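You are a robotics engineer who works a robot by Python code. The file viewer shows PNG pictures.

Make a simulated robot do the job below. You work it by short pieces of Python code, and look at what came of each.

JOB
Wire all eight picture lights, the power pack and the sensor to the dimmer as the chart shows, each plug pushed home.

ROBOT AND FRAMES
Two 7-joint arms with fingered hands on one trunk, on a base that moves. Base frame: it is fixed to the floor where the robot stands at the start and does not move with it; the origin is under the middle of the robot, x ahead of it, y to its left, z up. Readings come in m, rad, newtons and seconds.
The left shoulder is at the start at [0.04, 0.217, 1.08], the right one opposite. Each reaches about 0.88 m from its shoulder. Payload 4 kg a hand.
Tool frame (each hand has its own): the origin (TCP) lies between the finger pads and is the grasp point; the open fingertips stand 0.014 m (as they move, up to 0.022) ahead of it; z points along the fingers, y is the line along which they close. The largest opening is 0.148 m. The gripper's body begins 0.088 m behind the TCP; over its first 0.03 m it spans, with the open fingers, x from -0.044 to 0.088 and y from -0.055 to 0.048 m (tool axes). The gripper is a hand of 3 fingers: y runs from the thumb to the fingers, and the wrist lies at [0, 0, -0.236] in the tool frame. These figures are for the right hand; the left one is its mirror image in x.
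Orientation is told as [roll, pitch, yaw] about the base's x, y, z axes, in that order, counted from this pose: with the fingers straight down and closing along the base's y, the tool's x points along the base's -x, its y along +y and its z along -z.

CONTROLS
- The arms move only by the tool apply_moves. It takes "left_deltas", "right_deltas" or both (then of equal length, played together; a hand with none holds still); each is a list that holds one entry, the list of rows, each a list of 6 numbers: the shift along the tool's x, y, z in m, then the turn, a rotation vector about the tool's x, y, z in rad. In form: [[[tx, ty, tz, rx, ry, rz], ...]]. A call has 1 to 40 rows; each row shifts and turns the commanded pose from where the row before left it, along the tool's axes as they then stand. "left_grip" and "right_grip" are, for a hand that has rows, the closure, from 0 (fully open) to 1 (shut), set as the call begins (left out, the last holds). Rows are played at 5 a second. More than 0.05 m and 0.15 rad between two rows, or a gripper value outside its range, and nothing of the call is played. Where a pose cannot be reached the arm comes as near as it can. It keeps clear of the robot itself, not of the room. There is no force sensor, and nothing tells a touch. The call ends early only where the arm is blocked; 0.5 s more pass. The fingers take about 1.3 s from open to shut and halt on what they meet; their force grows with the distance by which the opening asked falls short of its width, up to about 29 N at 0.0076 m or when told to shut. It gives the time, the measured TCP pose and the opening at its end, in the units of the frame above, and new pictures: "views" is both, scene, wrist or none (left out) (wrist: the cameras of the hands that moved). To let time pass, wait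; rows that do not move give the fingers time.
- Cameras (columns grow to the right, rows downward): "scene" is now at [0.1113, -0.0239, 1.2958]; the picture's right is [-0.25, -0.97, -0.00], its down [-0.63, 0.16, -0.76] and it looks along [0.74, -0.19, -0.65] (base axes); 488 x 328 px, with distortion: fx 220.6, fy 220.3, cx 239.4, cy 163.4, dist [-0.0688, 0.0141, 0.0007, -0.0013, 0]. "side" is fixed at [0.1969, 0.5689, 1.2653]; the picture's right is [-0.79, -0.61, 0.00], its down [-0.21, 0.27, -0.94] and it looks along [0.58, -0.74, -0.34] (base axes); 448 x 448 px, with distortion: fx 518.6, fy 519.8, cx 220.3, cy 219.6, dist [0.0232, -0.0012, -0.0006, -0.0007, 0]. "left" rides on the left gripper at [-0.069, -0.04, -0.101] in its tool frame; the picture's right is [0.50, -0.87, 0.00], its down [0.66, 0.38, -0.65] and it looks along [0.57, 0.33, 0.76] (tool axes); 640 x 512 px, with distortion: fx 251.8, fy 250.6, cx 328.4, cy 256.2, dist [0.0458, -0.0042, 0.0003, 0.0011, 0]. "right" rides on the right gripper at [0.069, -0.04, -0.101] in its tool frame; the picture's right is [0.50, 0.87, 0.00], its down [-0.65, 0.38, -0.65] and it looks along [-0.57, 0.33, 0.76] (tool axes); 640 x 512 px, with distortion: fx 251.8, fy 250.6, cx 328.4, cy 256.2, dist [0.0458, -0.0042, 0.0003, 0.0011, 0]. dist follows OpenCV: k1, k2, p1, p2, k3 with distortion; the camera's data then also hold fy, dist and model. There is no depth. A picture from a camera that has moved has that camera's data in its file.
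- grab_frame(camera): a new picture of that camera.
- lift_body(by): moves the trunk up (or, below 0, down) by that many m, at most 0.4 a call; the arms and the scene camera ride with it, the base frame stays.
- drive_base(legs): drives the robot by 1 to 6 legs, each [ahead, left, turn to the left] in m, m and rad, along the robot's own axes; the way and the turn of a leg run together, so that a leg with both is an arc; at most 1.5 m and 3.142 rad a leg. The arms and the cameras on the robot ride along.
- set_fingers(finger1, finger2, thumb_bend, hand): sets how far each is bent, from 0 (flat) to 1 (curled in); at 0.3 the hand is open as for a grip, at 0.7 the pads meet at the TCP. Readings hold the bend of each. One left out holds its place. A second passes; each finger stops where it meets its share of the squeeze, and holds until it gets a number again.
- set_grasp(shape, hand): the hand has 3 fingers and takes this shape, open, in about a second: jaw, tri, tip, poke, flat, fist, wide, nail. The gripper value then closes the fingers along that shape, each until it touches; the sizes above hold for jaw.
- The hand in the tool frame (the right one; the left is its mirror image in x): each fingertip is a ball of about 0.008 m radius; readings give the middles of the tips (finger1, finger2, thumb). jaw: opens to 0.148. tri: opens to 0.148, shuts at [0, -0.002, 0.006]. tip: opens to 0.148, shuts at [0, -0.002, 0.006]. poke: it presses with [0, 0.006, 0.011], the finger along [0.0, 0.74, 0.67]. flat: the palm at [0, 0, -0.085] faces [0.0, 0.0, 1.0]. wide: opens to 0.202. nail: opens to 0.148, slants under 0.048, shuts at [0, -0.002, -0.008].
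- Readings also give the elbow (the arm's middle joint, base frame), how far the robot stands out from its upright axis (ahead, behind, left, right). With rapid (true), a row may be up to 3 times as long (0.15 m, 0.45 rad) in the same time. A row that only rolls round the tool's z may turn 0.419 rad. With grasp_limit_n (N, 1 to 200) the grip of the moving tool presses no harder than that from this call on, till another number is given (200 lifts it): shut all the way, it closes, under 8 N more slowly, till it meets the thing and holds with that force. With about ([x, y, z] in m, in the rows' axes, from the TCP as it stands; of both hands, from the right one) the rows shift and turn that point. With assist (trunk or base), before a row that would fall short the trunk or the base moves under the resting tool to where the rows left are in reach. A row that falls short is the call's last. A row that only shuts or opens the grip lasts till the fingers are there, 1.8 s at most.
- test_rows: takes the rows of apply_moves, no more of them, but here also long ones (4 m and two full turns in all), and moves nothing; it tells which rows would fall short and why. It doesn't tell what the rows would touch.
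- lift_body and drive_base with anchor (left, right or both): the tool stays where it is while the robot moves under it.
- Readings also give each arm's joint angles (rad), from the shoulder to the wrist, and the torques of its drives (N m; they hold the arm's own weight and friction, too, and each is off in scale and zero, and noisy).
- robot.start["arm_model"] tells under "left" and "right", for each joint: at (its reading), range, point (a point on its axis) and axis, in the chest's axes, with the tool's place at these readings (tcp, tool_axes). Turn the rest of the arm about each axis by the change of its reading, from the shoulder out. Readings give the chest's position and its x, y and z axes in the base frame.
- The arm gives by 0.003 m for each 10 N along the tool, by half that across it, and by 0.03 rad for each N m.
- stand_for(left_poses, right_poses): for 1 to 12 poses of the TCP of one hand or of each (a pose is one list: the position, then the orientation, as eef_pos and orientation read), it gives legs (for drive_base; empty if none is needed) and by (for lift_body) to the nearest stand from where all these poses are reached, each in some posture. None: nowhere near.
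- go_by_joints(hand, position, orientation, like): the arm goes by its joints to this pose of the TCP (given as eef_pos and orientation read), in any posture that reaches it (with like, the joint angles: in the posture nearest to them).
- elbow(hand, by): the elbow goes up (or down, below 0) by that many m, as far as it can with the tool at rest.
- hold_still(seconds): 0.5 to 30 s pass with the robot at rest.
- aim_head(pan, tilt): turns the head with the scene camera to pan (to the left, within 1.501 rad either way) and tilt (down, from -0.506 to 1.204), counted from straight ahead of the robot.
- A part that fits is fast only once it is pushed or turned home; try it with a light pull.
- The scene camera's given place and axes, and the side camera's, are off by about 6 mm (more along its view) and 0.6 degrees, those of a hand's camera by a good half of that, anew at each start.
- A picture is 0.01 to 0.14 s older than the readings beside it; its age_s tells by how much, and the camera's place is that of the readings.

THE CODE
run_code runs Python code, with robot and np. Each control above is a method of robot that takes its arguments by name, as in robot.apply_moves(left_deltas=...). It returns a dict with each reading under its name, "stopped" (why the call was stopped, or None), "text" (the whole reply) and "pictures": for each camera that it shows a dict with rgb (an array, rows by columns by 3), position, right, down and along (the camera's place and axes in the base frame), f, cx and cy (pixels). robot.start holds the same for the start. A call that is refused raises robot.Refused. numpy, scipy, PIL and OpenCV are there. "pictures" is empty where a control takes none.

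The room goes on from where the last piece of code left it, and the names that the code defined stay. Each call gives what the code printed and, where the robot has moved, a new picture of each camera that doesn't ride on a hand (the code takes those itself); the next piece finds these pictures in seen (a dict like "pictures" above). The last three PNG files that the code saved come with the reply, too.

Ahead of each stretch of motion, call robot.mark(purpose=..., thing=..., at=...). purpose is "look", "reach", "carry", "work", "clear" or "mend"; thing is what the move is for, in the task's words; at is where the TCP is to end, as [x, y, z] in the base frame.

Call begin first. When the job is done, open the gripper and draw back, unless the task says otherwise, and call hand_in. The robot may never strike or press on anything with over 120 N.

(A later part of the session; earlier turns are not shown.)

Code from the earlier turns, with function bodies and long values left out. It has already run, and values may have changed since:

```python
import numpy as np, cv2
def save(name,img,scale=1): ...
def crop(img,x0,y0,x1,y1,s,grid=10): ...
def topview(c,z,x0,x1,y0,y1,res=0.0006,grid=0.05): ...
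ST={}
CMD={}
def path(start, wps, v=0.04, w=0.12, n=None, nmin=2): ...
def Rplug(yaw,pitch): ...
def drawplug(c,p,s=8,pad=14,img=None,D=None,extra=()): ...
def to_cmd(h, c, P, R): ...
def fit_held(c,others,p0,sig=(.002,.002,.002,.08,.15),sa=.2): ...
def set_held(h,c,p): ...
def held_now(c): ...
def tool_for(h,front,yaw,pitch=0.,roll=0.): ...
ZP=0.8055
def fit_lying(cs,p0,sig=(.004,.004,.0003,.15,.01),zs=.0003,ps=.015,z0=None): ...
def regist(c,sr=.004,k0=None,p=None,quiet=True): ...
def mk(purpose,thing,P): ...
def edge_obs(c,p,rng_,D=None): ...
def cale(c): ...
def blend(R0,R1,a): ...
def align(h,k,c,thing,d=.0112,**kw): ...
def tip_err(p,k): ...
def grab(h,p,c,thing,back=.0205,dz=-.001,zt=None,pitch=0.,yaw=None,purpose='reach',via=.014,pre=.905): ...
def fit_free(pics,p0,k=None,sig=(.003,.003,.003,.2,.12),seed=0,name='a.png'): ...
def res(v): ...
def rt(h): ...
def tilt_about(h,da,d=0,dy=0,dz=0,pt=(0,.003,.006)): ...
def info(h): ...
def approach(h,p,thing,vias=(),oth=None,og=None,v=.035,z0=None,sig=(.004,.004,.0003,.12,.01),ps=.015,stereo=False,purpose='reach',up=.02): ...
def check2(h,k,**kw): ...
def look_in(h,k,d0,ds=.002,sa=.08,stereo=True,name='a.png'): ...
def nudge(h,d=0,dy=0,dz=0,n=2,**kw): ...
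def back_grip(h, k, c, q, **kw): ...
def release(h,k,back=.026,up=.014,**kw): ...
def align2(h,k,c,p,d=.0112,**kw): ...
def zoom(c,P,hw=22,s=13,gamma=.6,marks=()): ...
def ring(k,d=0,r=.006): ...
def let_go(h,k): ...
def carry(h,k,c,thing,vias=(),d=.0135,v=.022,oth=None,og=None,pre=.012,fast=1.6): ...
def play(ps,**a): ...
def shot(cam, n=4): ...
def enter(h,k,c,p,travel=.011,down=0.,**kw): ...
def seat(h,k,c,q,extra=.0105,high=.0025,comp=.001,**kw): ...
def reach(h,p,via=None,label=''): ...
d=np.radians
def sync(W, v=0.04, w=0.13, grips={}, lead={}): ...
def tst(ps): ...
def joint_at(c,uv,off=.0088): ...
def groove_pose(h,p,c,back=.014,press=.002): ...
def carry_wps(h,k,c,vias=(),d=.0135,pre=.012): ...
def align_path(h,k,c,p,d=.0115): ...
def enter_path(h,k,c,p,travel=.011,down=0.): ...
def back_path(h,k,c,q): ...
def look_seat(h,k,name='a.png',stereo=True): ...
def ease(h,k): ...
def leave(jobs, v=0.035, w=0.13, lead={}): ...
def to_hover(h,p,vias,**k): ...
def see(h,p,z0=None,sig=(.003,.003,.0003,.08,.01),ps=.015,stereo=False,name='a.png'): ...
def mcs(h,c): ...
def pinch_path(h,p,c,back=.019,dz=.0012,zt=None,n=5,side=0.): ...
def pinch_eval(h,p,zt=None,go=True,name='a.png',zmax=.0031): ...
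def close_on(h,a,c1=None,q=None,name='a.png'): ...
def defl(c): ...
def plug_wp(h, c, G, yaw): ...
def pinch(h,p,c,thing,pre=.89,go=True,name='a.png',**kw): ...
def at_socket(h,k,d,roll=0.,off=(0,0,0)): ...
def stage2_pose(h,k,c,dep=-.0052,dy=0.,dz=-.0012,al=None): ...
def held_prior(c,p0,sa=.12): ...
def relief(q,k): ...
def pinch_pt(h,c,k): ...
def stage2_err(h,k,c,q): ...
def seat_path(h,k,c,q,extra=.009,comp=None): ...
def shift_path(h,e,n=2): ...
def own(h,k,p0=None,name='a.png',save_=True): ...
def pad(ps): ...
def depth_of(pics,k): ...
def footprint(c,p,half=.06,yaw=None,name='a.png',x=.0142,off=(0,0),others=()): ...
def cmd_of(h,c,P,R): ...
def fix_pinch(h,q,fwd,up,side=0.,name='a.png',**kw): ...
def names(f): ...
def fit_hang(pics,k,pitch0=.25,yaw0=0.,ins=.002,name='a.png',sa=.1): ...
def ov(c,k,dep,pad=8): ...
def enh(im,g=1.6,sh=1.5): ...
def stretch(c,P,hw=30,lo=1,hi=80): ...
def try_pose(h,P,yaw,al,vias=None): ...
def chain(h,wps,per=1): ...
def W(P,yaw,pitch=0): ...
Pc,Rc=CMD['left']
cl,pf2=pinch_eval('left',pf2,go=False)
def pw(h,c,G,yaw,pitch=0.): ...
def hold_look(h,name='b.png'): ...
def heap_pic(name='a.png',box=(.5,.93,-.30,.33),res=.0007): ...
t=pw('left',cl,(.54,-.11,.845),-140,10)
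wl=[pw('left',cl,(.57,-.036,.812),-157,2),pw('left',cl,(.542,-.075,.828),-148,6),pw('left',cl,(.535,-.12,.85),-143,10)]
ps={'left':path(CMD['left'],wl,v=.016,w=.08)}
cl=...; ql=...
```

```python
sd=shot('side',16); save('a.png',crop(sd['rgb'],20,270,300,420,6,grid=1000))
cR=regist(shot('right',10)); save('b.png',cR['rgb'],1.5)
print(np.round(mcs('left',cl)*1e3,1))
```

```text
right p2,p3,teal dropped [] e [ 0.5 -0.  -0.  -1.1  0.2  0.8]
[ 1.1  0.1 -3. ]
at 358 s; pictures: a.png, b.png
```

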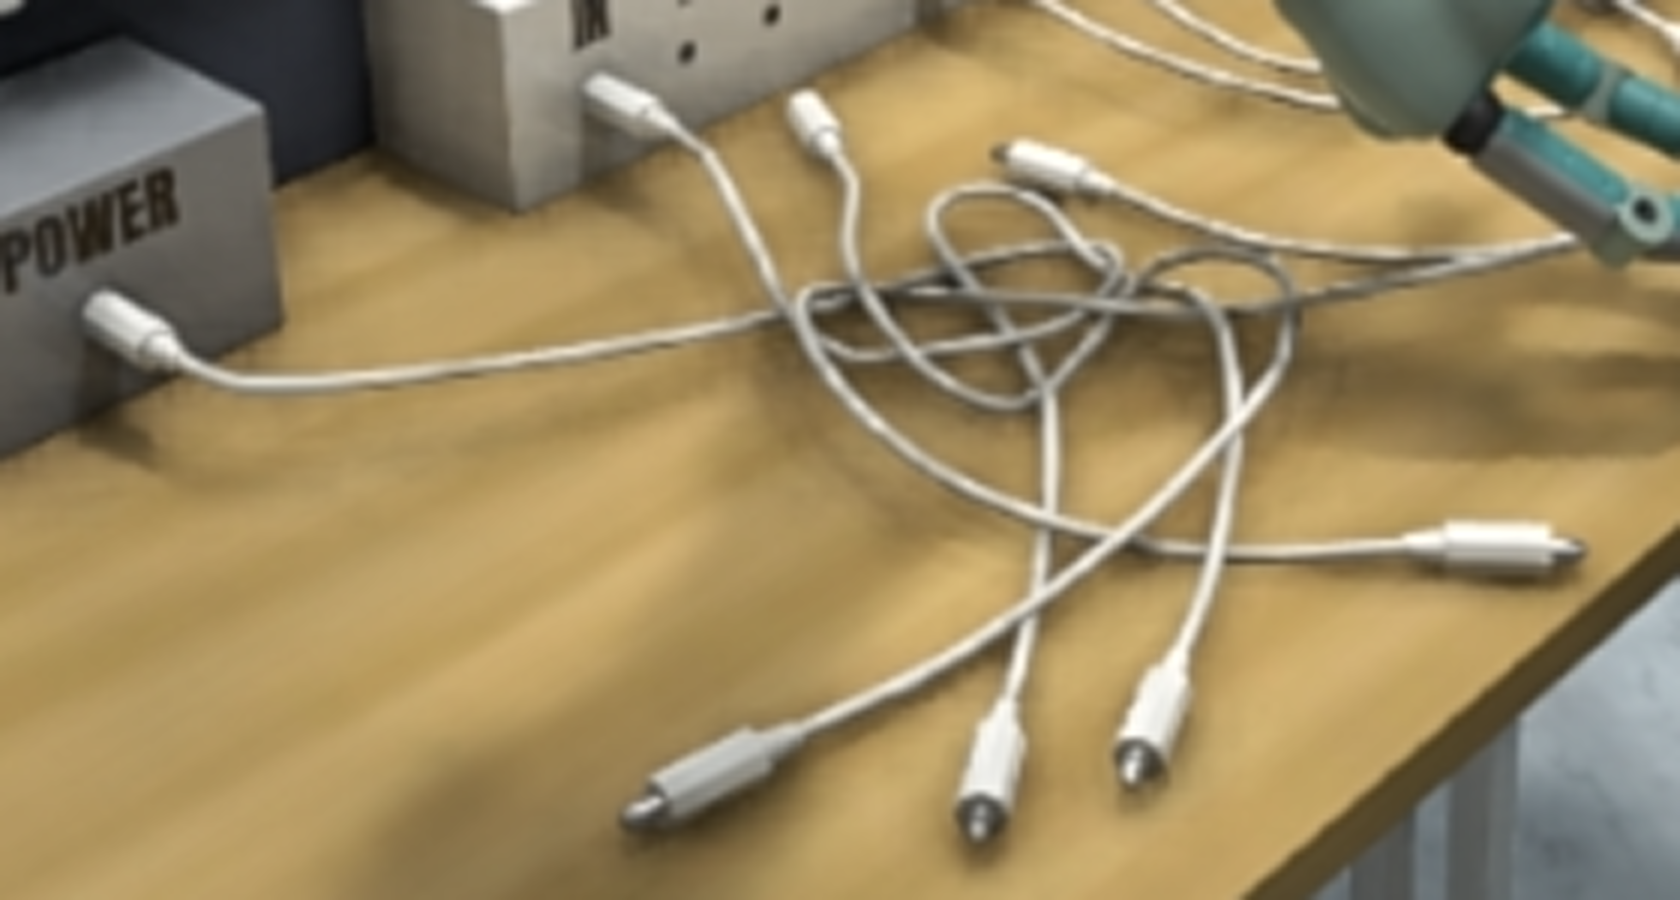

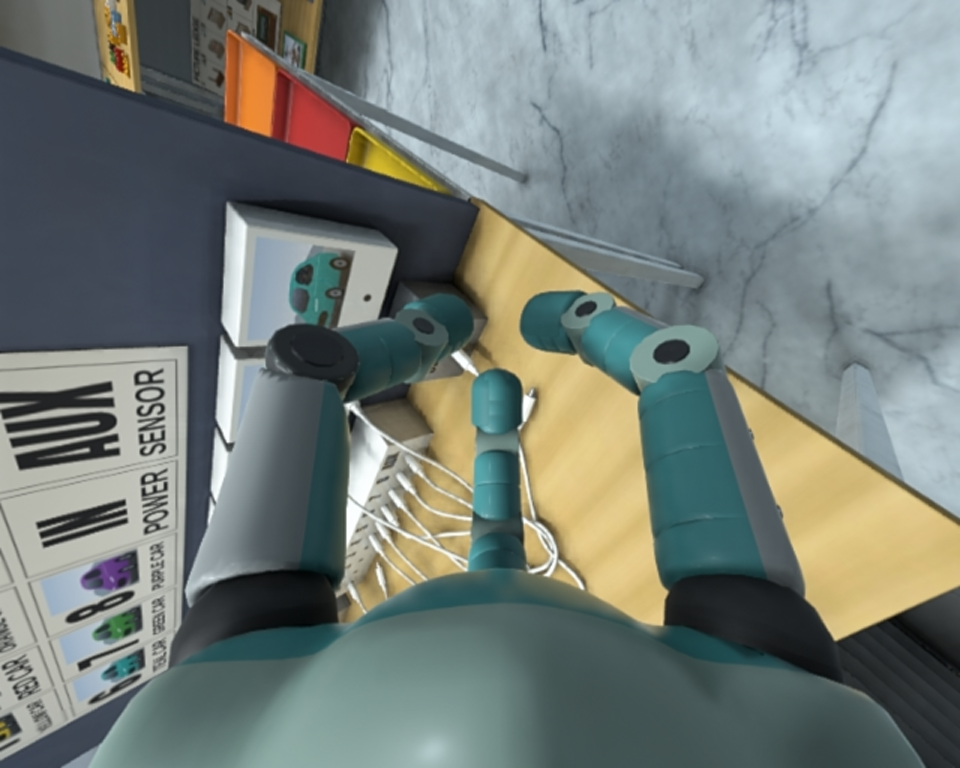

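```python
set_held('left',cl,ql)
wl=[pw('left',cl,(.535,-.16,.878),-138,14),pw('left',cl,(.535,-.195,.905),-134,17)]
ps={'left':path(CMD['left'],wl,v=.014,w=.08)}
if tst(ps):
    play(ps); cl,ql=hold_look('left'); print(np.round(mcs('left',cl)*1e3,1))
    sd=shot('side',10); save('a.png',crop(sd['rgb'],20,270,300,420,6,grid=1000))
```

```text
9 rows: every row is in reach
left fingertips at the last pose, as now bent (base frame): [[0.543, -0.202, 0.909], [0.526, -0.186, 0.909], [0.529, -0.2, 0.928]]
  left t=360.4 m-c [ 0.3 -0.5 -2.3] q [ 1.4   0.46 -1.76  1.68 -0.88  1.23 -1.96]
   left  dropped [] e [0. 0. 0. 0. 0. 0.]
   edges [87] sd mm [0.58 0.18 0.38] deg [0.8 1.1]
front [ 0.5221 -0.2084  0.9092] yaw -132.8 pitch 15.0 | ahead 20.3 side -1.2 up -2.4 | alpha 50.6 yaw-in-hand -2.4
  defl 3.6 r [12.4 13.1] t [0.8 0.9] z [6.2 7.1] tau [16.  -0.7  6.4  0.6  0.9  0.4 -0.1]
[ 0.8  0.3 -3.3]
at 361 s; pictures: scene, side, b.png, a.png
```

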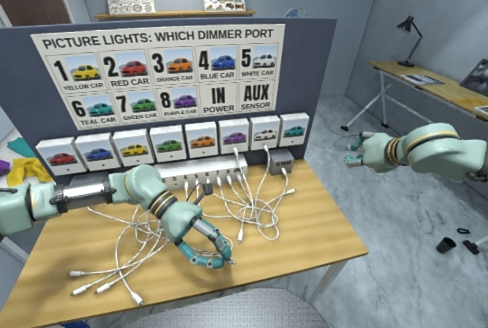

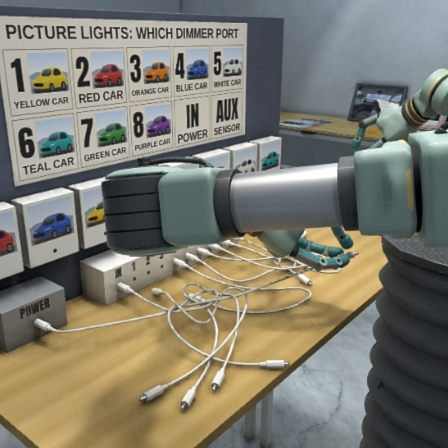

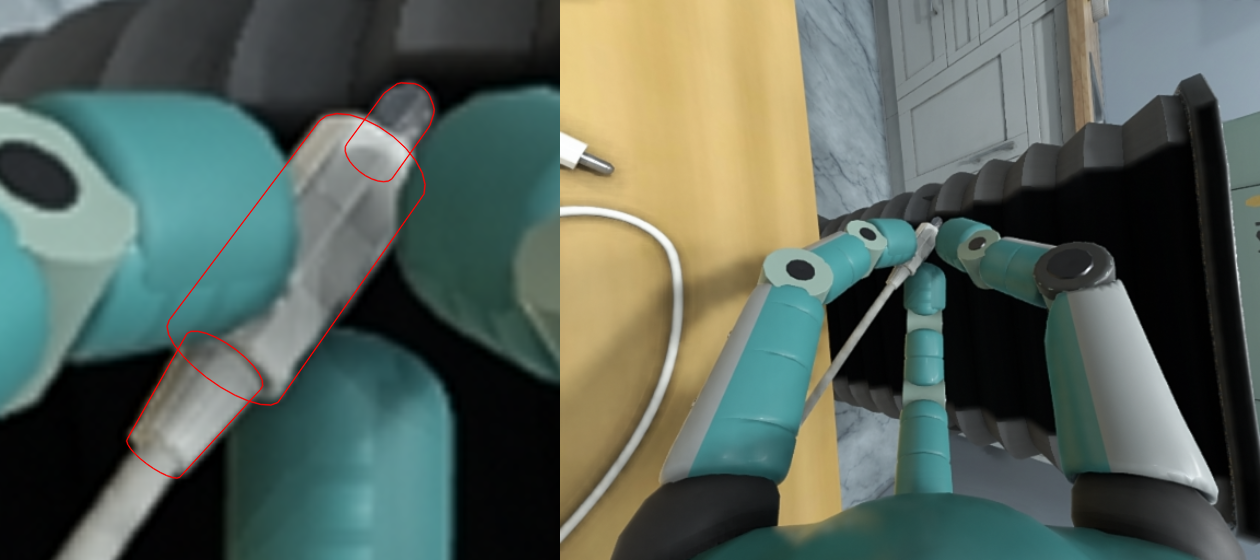

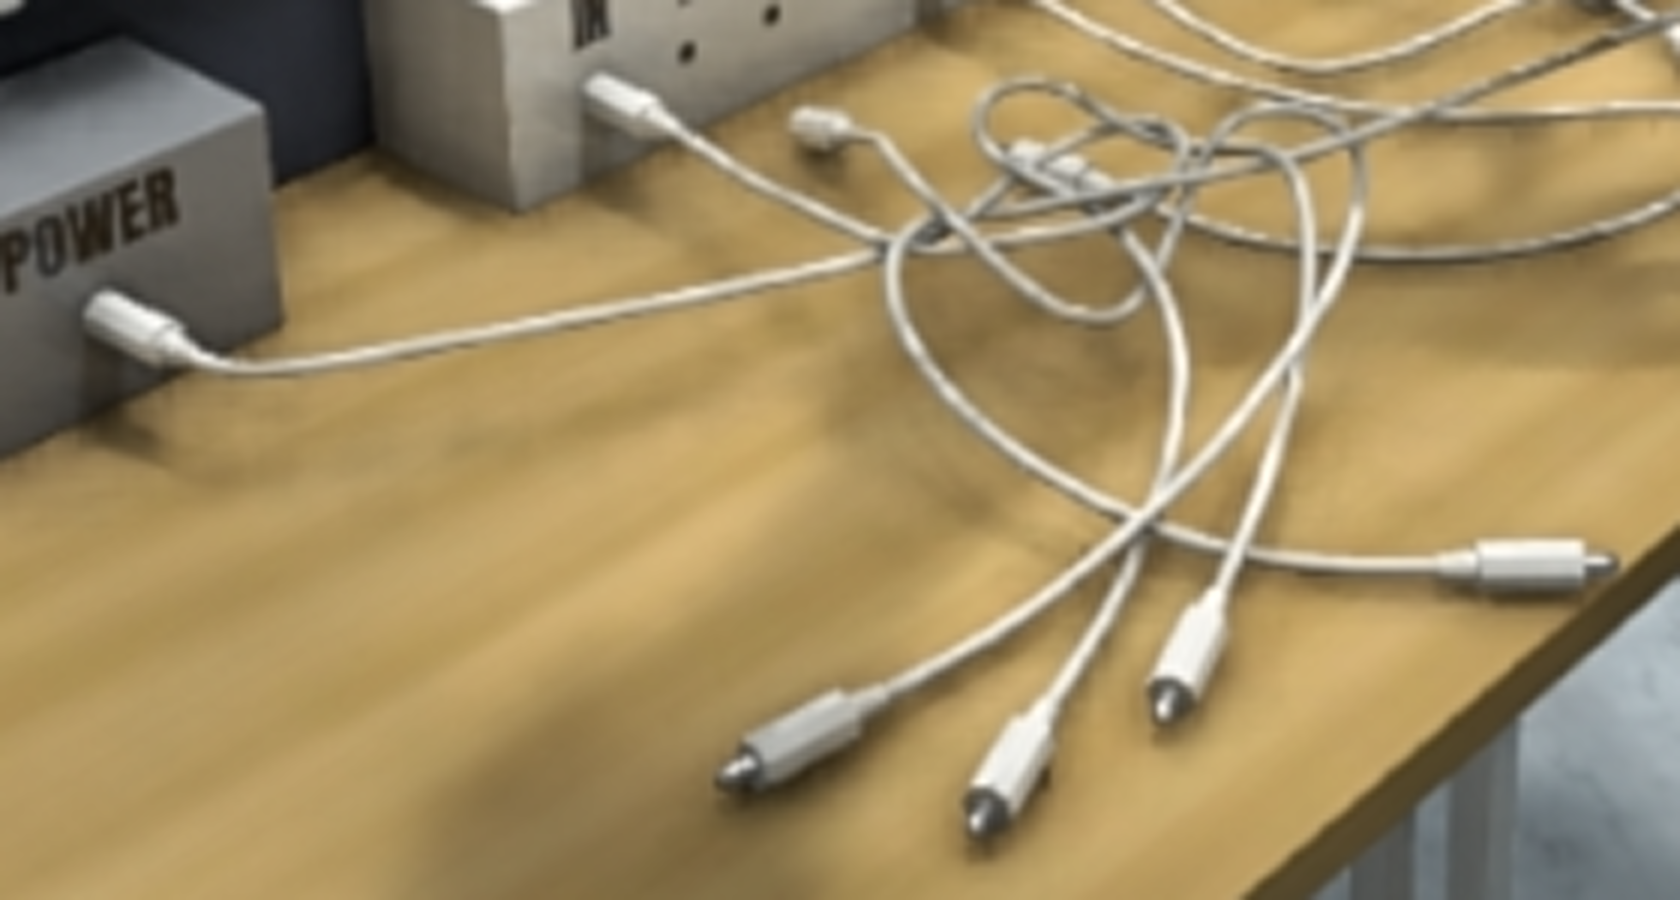

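```python
set_held('left',cl,ql)
wl=[pw('left',cl,(.535,-.225,.93),-131,19),pw('left',cl,(.535,-.248,.952),-129,21)]
ps={'left':path(CMD['left'],wl,v=.01,w=.08)}
if tst(ps):
    play(ps); cl,ql=hold_look('left'); print(np.round(mcs('left',cl)*1e3,1))
    sd=shot('side',10); save('a.png',crop(sd['rgb'],20,260,300,420,6,grid=1000))
```

```text
9 rows: every row is in reach
left fingertips at the last pose, as now bent (base frame): [[0.544, -0.255, 0.957], [0.526, -0.24, 0.956], [0.531, -0.252, 0.977]]
  left t=362.9 m-c [ 0.5  0.4 -2.8] q [ 1.4   0.39 -1.69  1.69 -0.76  1.11 -1.86]
   left  dropped [] e [0. 0. 0. 0. 0. 0.]
   edges [89] sd mm [0.54 0.2  0.3 ] deg [0.7 0.9]
front [ 0.522  -0.2625  0.9593] yaw -130.5 pitch 18.4 | ahead 20.7 side -1.3 up -2.1 | alpha 53.5 yaw-in-hand -0.9
  defl 3.4 r [12.4 13.1] t [0.8 0.9] z [6.2 7.1] tau [16.3  0.6  6.3  1.2  0.8  0.2 -0.1]
[ 0.2  0.5 -2.7]
at 363 s; pictures: scene, side, b.png, a.png
```

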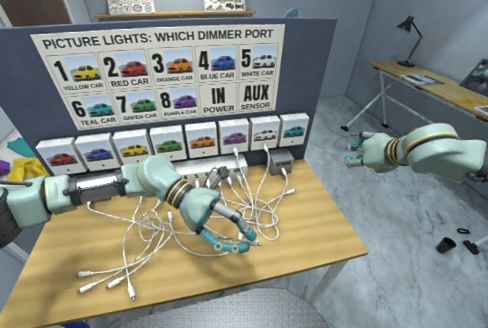

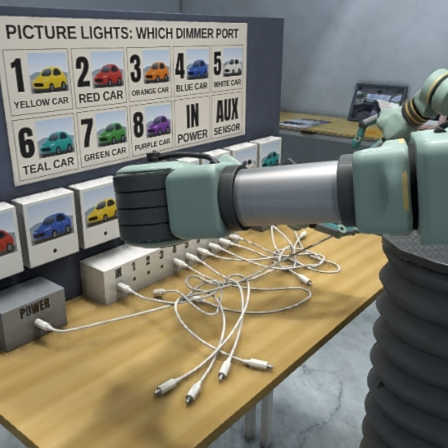

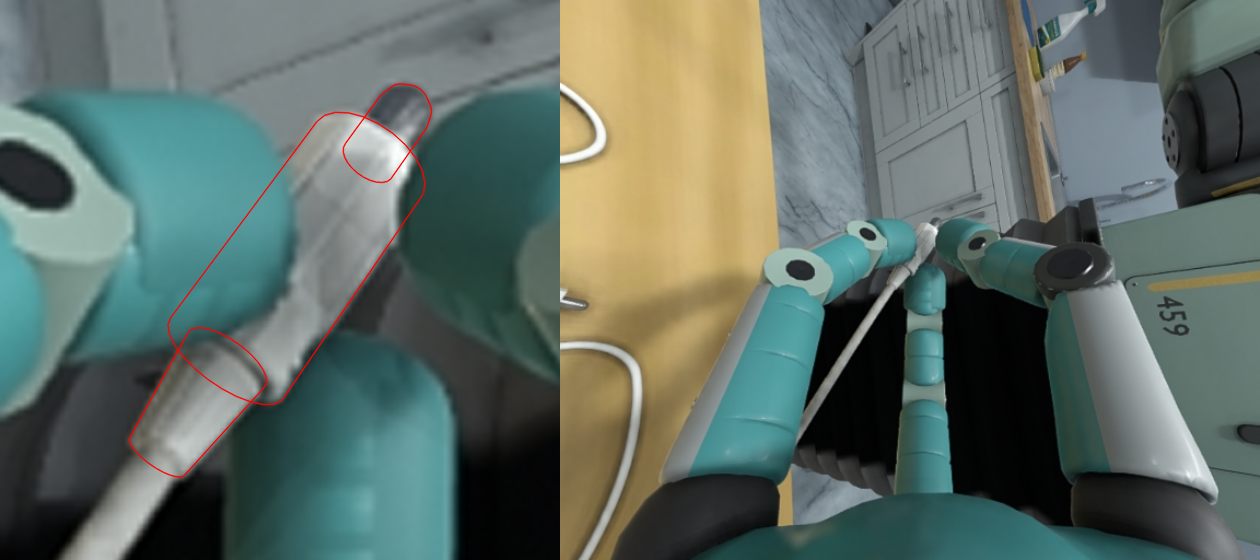

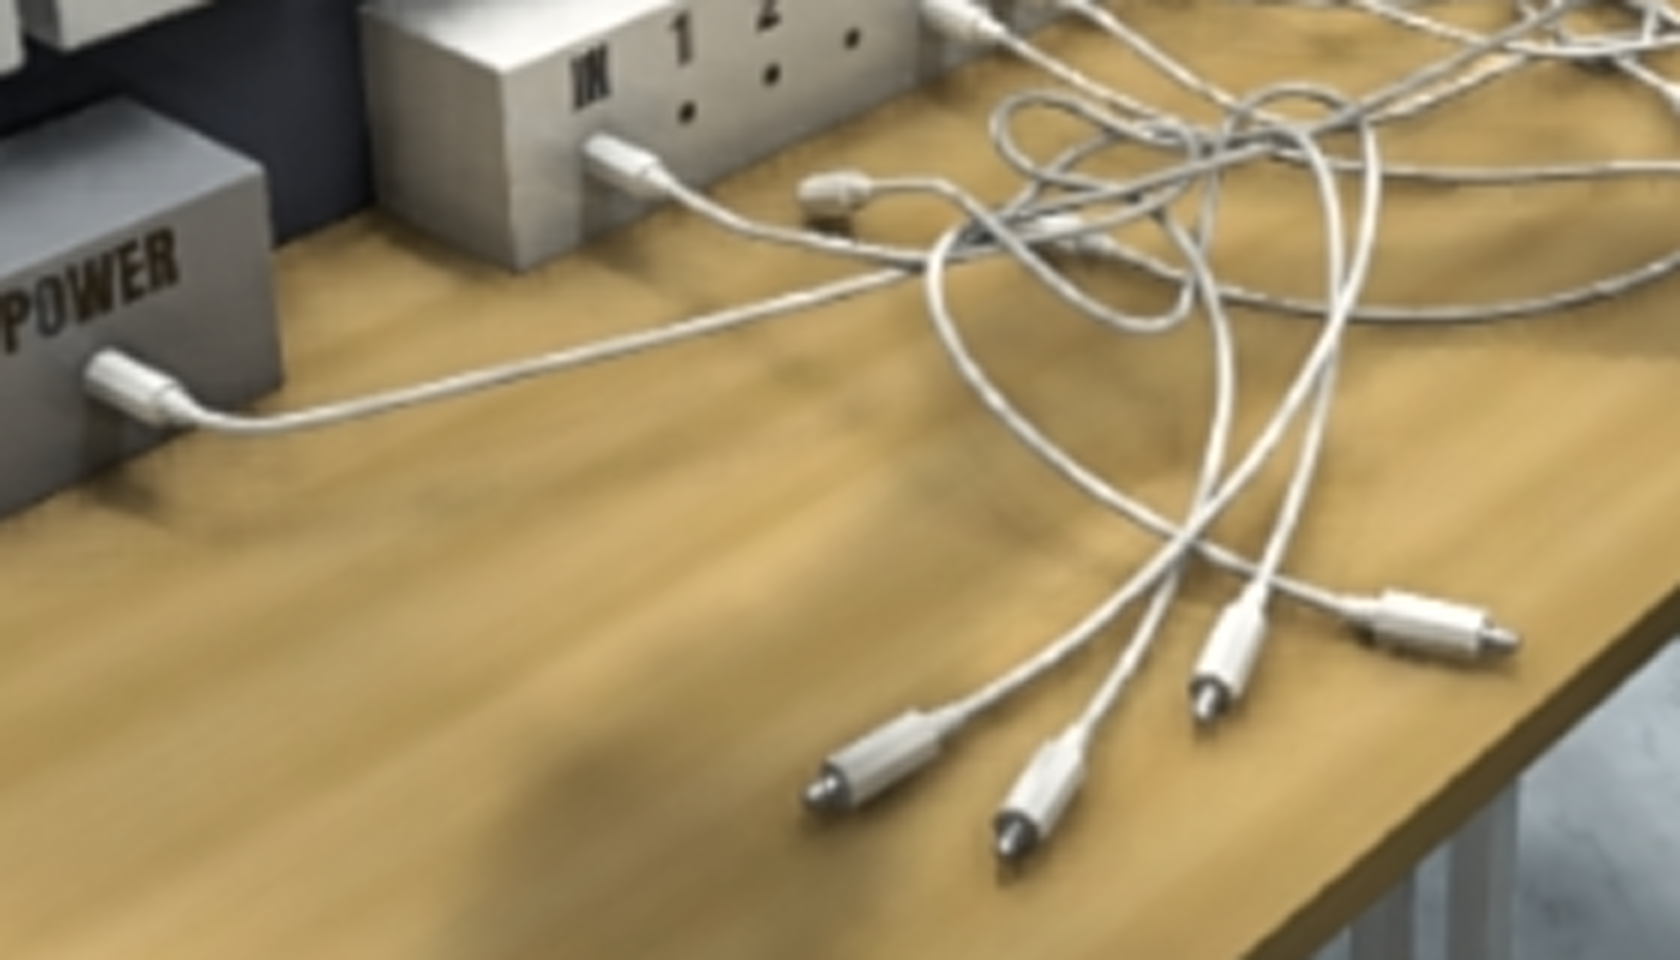

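```python
set_held('left',cl,ql)
wl=[pw('left',cl,(.535,-.285,1.0),-126,23),pw('left',cl,(.535,-.322,1.06),-123,28)]
ps={'left':path(CMD['left'],wl,v=.014,w=.08)}
if tst(ps):
    play(ps); cl,ql=hold_look('left'); print(np.round(mcs('left',cl)*1e3,1))
    sd=shot('side',10); save('a.png',crop(sd['rgb'],20,250,300,420,6,grid=1000))
```

```text
11 rows: every row is in reach
left fingertips at the last pose, as now bent (base frame): [[0.546, -0.328, 1.063], [0.526, -0.316, 1.063], [0.535, -0.324, 1.084]]
  left t=365.9 m-c [ 2.8 -0.8 -1.3] q [ 1.44  0.29 -1.53  1.72 -0.6   0.87 -1.62]
   left  dropped [] e [0. 0. 0. 0. 0. 0.]
   edges [102] sd mm [0.51 0.28 0.23] deg [0.6 0.8]
front [ 0.5264 -0.3397  1.0671] yaw -123.6 pitch 23.9 | ahead 21.0 side -1.1 up -2.9 | alpha 57.5 yaw-in-hand -0.4
  defl 2.8 r [12.4 13.1] t [0.8 0.9] z [6.2 7.1] tau [16.6 -0.9  6.4  1.3  0.8  0.  -0.1]
[ 2.  -1.7 -3. ]
at 368 s; pictures: scene, side, b.png, a.png
```

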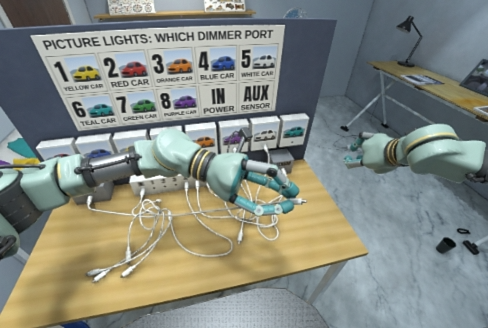

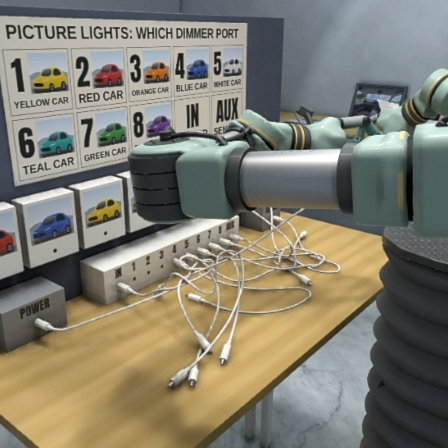

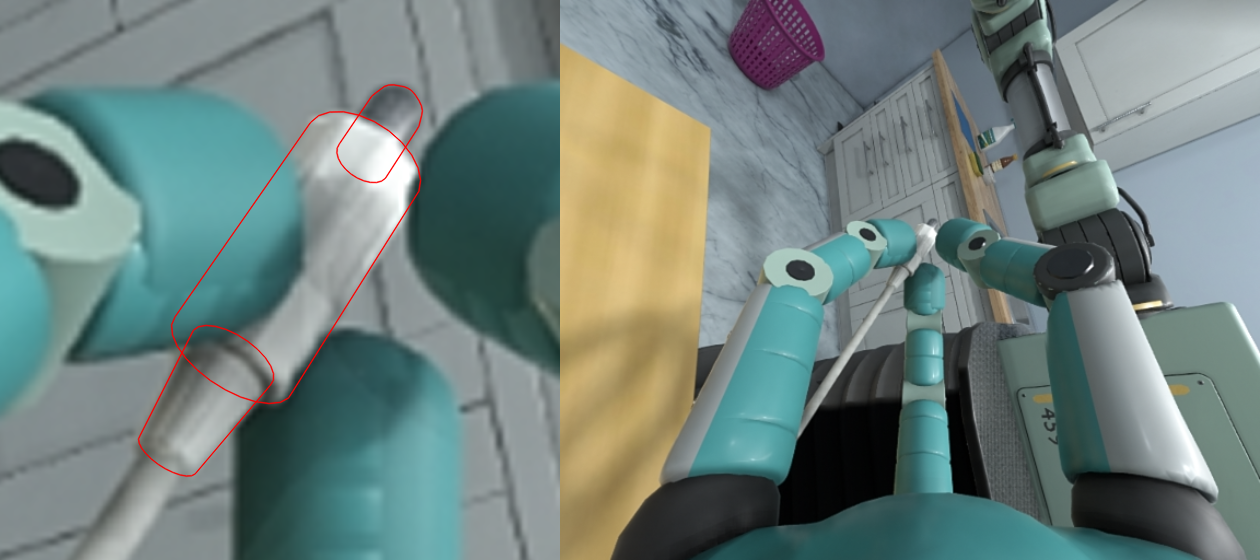

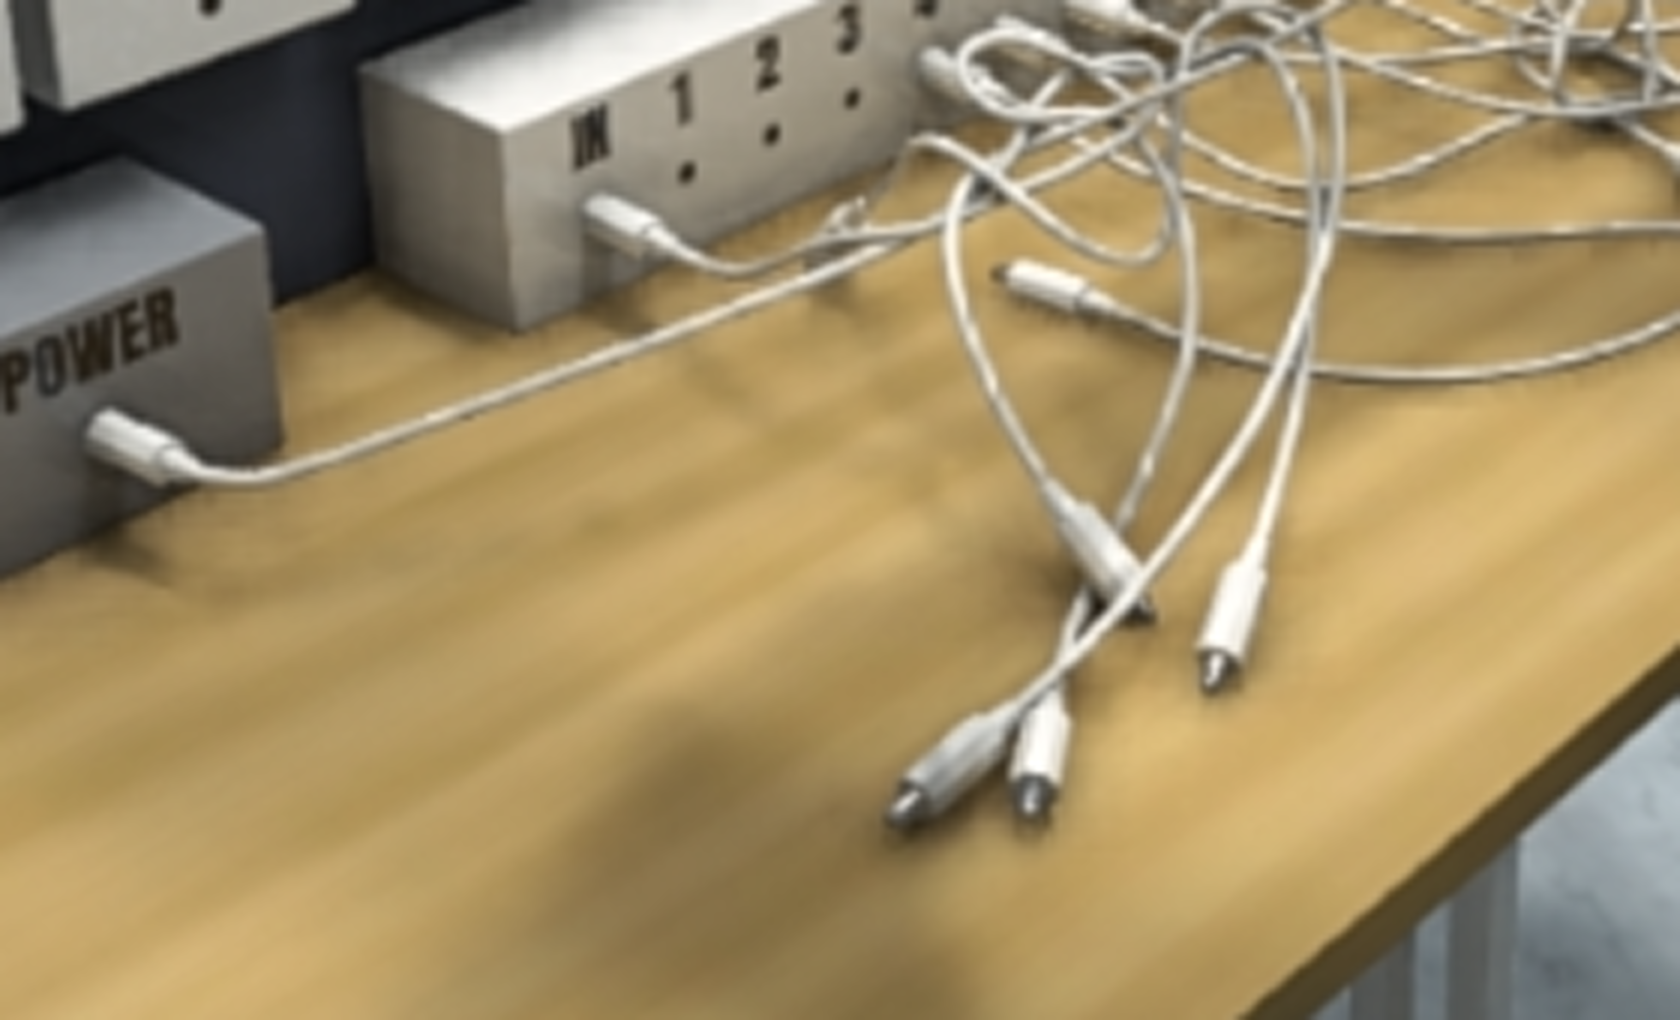

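```python
set_held('left',cl,ql)
wl=[pw('left',cl,(.535,-.365,1.14),-121,29),pw('left',cl,(.535,-.42,1.25),-118,35)]
ps={'left':path(CMD['left'],wl,v=.02,w=.08)}
if tst(ps):
    play(ps); sd=shot('side',2); cl,ql=hold_look('left'); print(np.round(mcs('left',cl)*1e3,1))
    save('a.png',crop(sd['rgb'],20,200,330,420,5,grid=1000))
```

```text
13 rows: every row is in reach
left fingertips at the last pose, as now bent (base frame): [[0.545, -0.422, 1.252], [0.526, -0.413, 1.252], [0.536, -0.417, 1.273]]
  left t=370.8 m-c [ 2.  -3.  -3.1] q [ 1.64  0.06 -1.33  1.58 -0.42  0.65 -1.35]
   left  dropped [] e [0. 0. 0. 0. 0. 0.]
   edges [9] sd mm [1.55 1.81 1.83] deg [2.7 3.6]
front [ 0.5273 -0.4337  1.2621] yaw -120.2 pitch 36.0 | ahead 20.6 side -1.4 up -2.7 | alpha 56.0 yaw-in-hand 1.3
  defl 1.3 r [6.5 8.1] t [-0.3 -0.6] z [4.9 5.4] tau [17.2  0.2  6.2 -0.7  0.3 -0.2 -0. ]
[ 1.6 -3.1 -4. ]
at 371 s; pictures: scene, side, b.png, a.png
```

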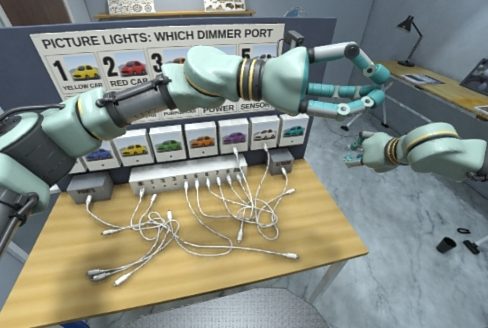

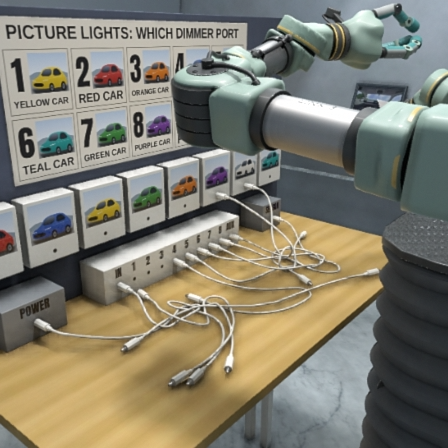

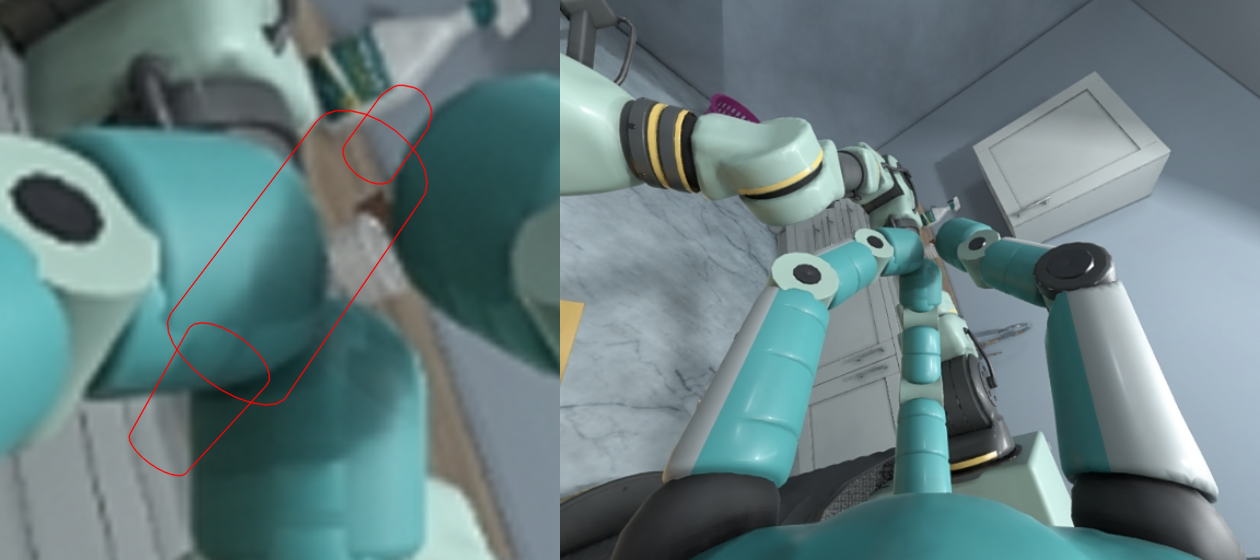

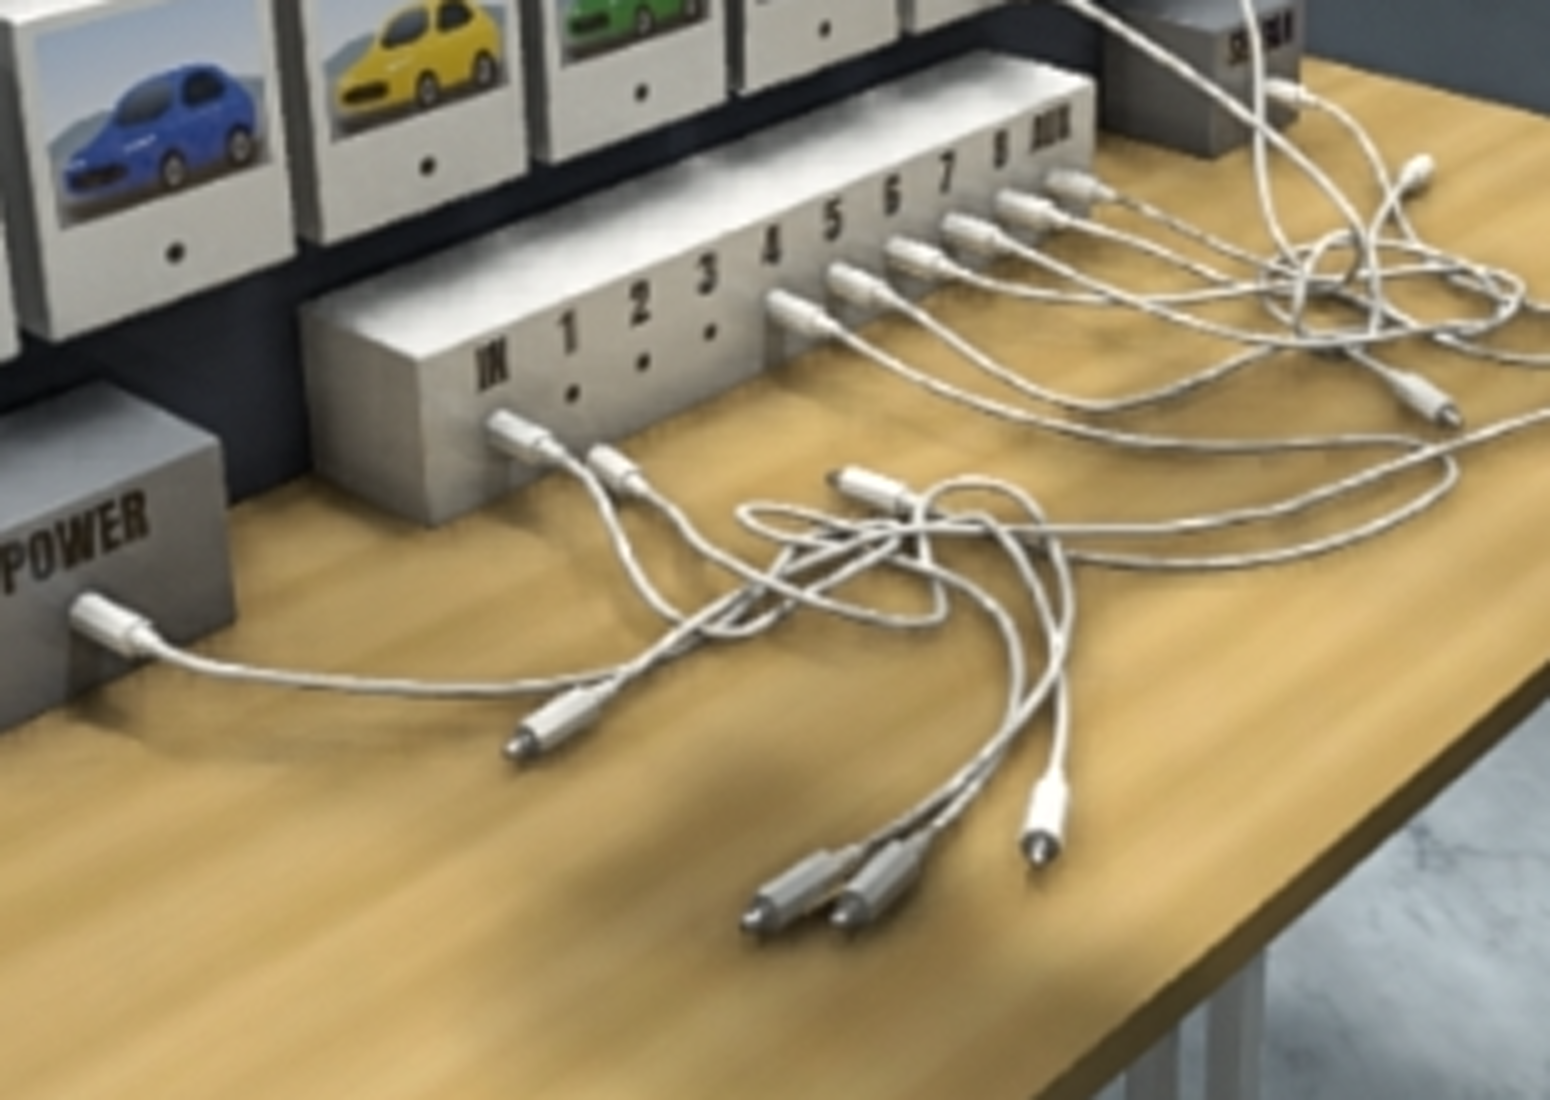

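```python
sc=shot('scene',12); sd=shot('side',12)
save('a.png',topview(cale(sc),ZP,.49,.90,-.60,.30,res=.00055))
save('b.png',topview(cale(sd),ZP,.52,.90,-.16,.24,res=.00035))
save('c.png',topview(cale(sc),ZP,.52,.90,-.16,.24,res=.00035))
```

```text
at 371 s; pictures: a.png, b.png, c.png
```

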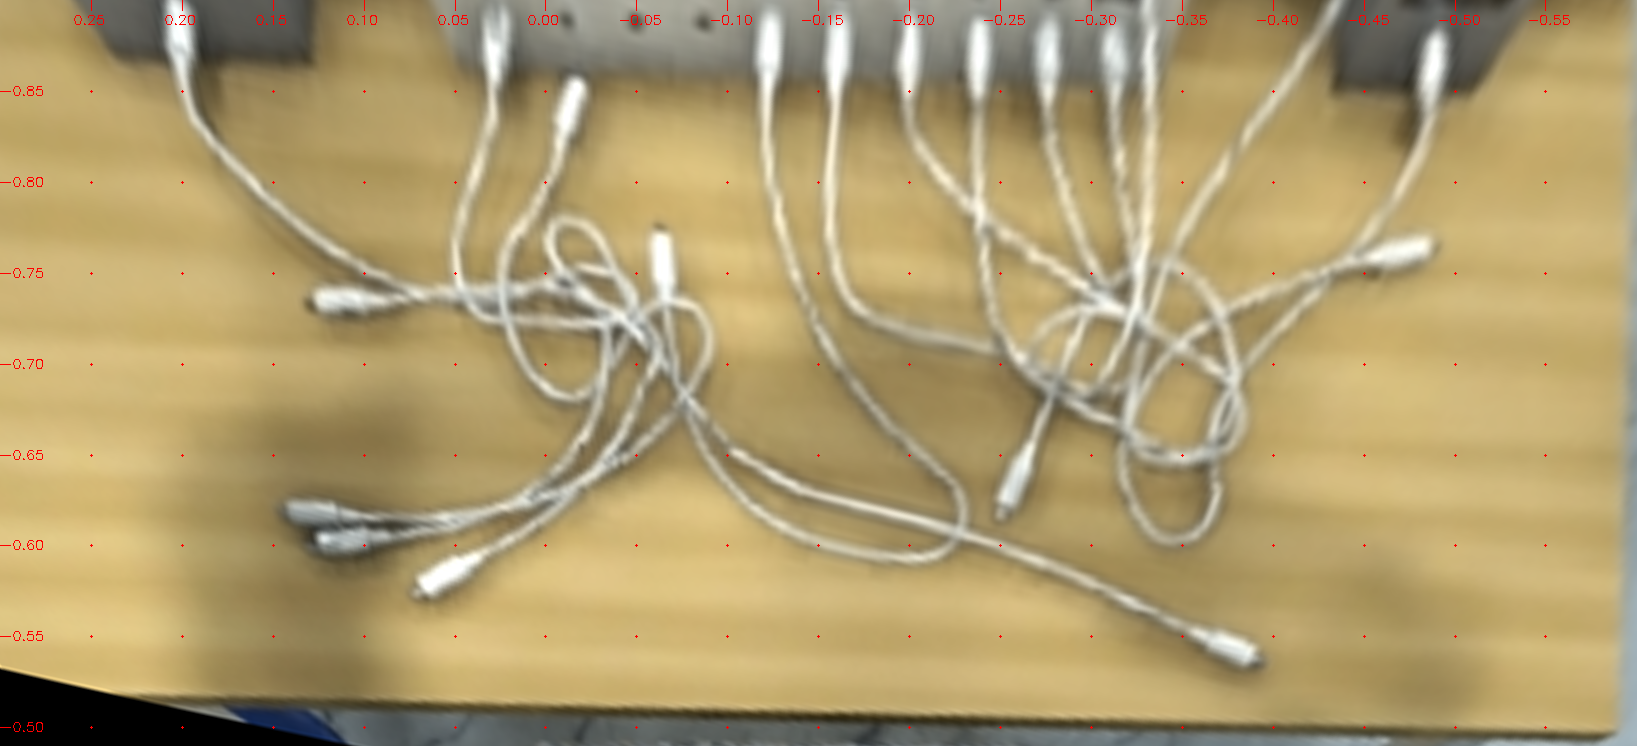

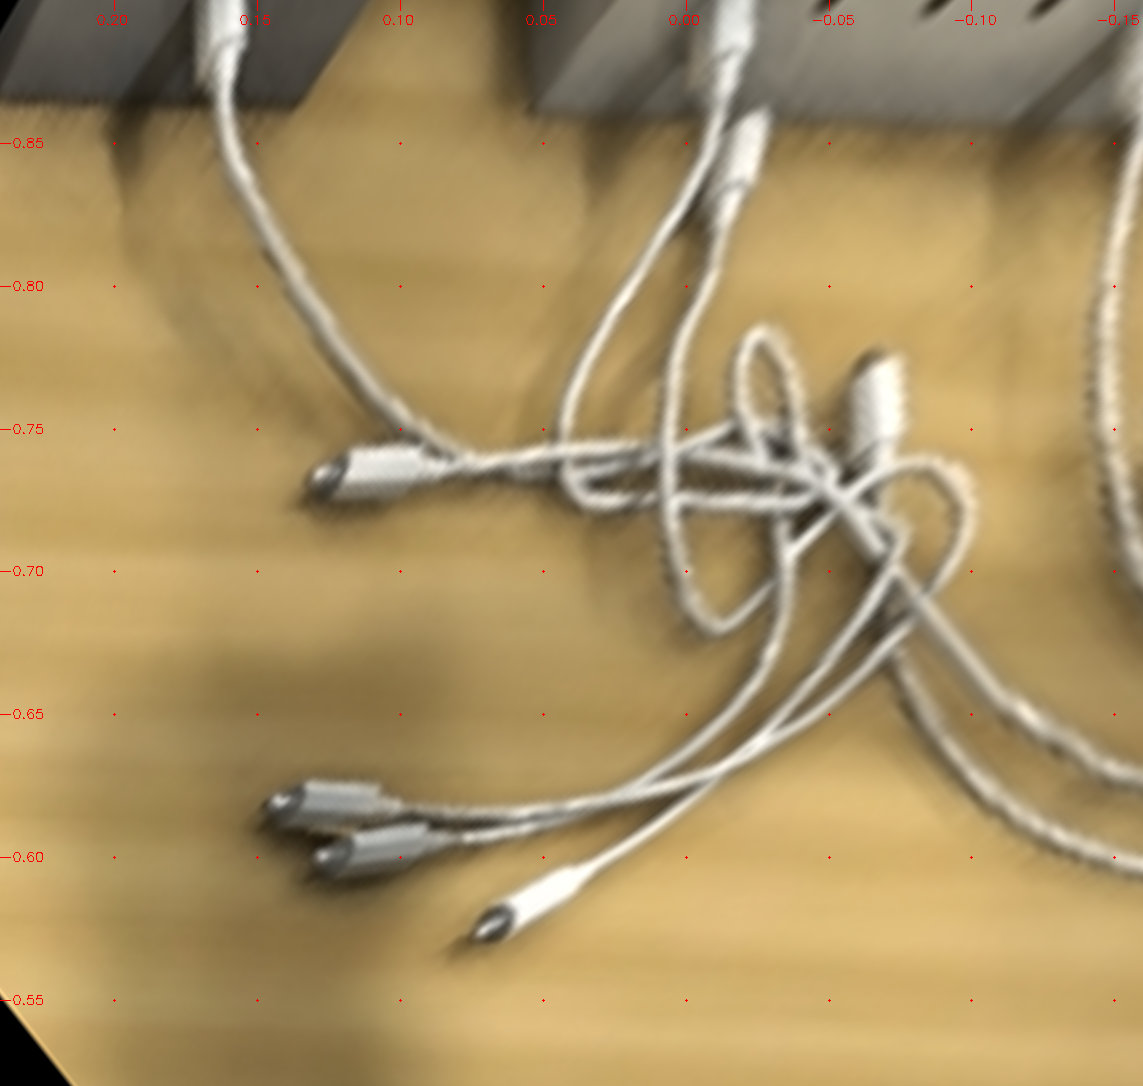

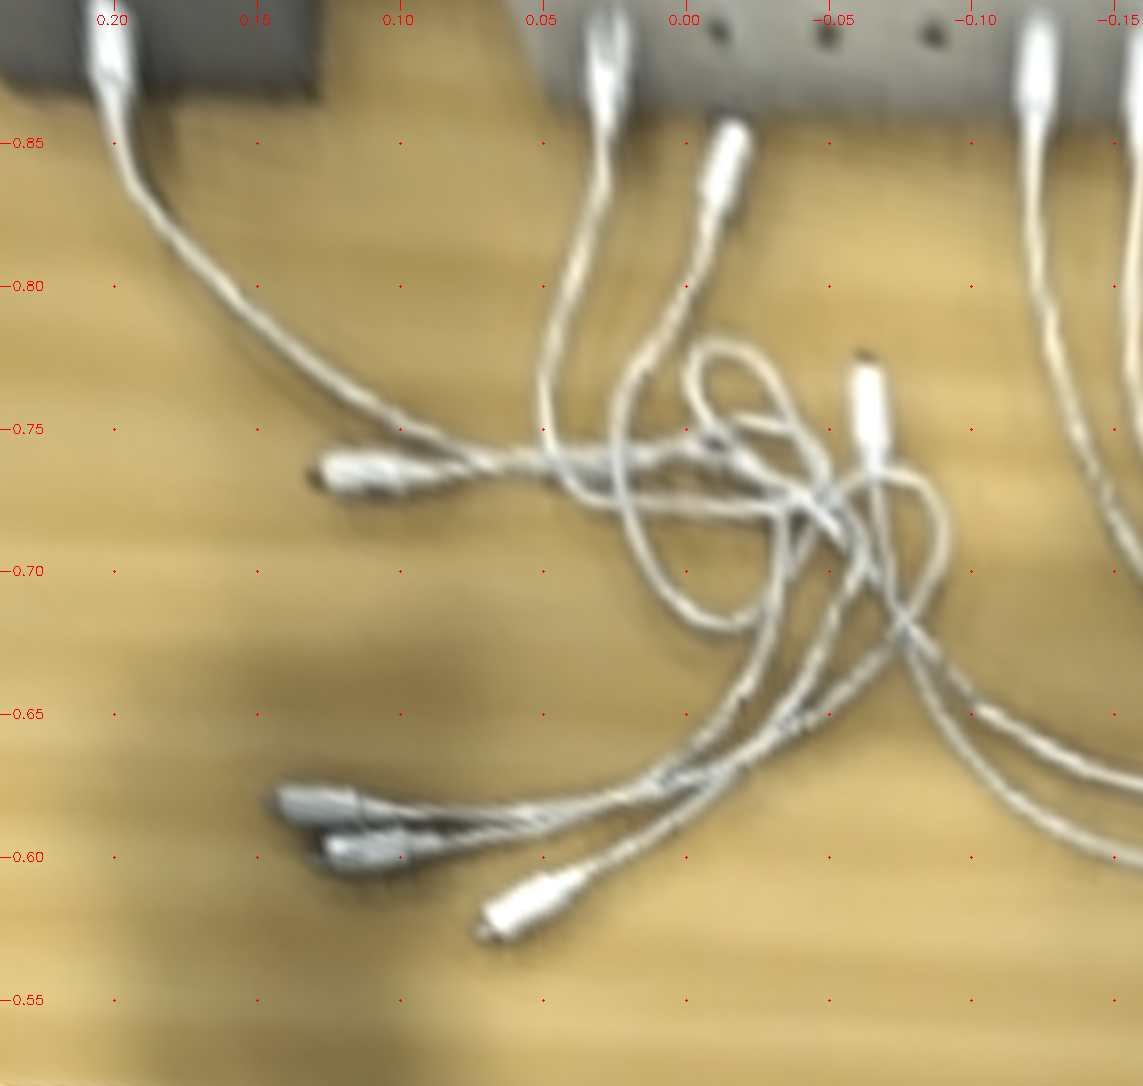

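```python
pf,cs_=fit_lying([sc,sd],np.array([.539,-.388,ZP,d(-112),0]))
wr=to_hover('right',pf,[((.63,-.54,.95),.4),((.575,-.42,.875),.9)])
wl=[W((.61,-.17,1.12),-60,20),W((.67,.03,.98),-10,3),W((.68,.09,.94),15)]
ps=sync({'left':wl,'right':wr},v=.042,w=.14,lead={'right':6})
if tst(ps):
    mk('mend','dropped cable plug for the orange light',wr[-1][0]); play(ps,left_grip=.875,right_grip=.875)
    cr,pf=see('right',pf)
    cl=regist(shot('left',8)); save('b.png',cl['rgb'],2)
```

```text
edges [50, 47] sd mm [0.49 1.   0.33] deg [1.9 0.8]
front [ 0.5417 -0.3856  0.8055] yaw -111.7 pitch -0.0
21 rows: left hand would fall short: row 10, 11, 12, 14 (row 10: joint 4 at its end (1 is at the shoulder); short by 0.023 m and 0.087 rad; another posture of the arm reaches the last pose; with assist the robot looks for a place from which the rows are in reach)
left fingertips at the last pose, as now bent (base frame): [[0.679, 0.096, 0.934], [0.682, 0.083, 0.933], [0.694, 0.094, 0.948]]
right fingertips at the last pose, as now bent (base frame): [[0.541, -0.346, 0.823], [0.571, -0.357, 0.823], [0.549, -0.368, 0.844]]
at 371 s; pictures: scene, side
```

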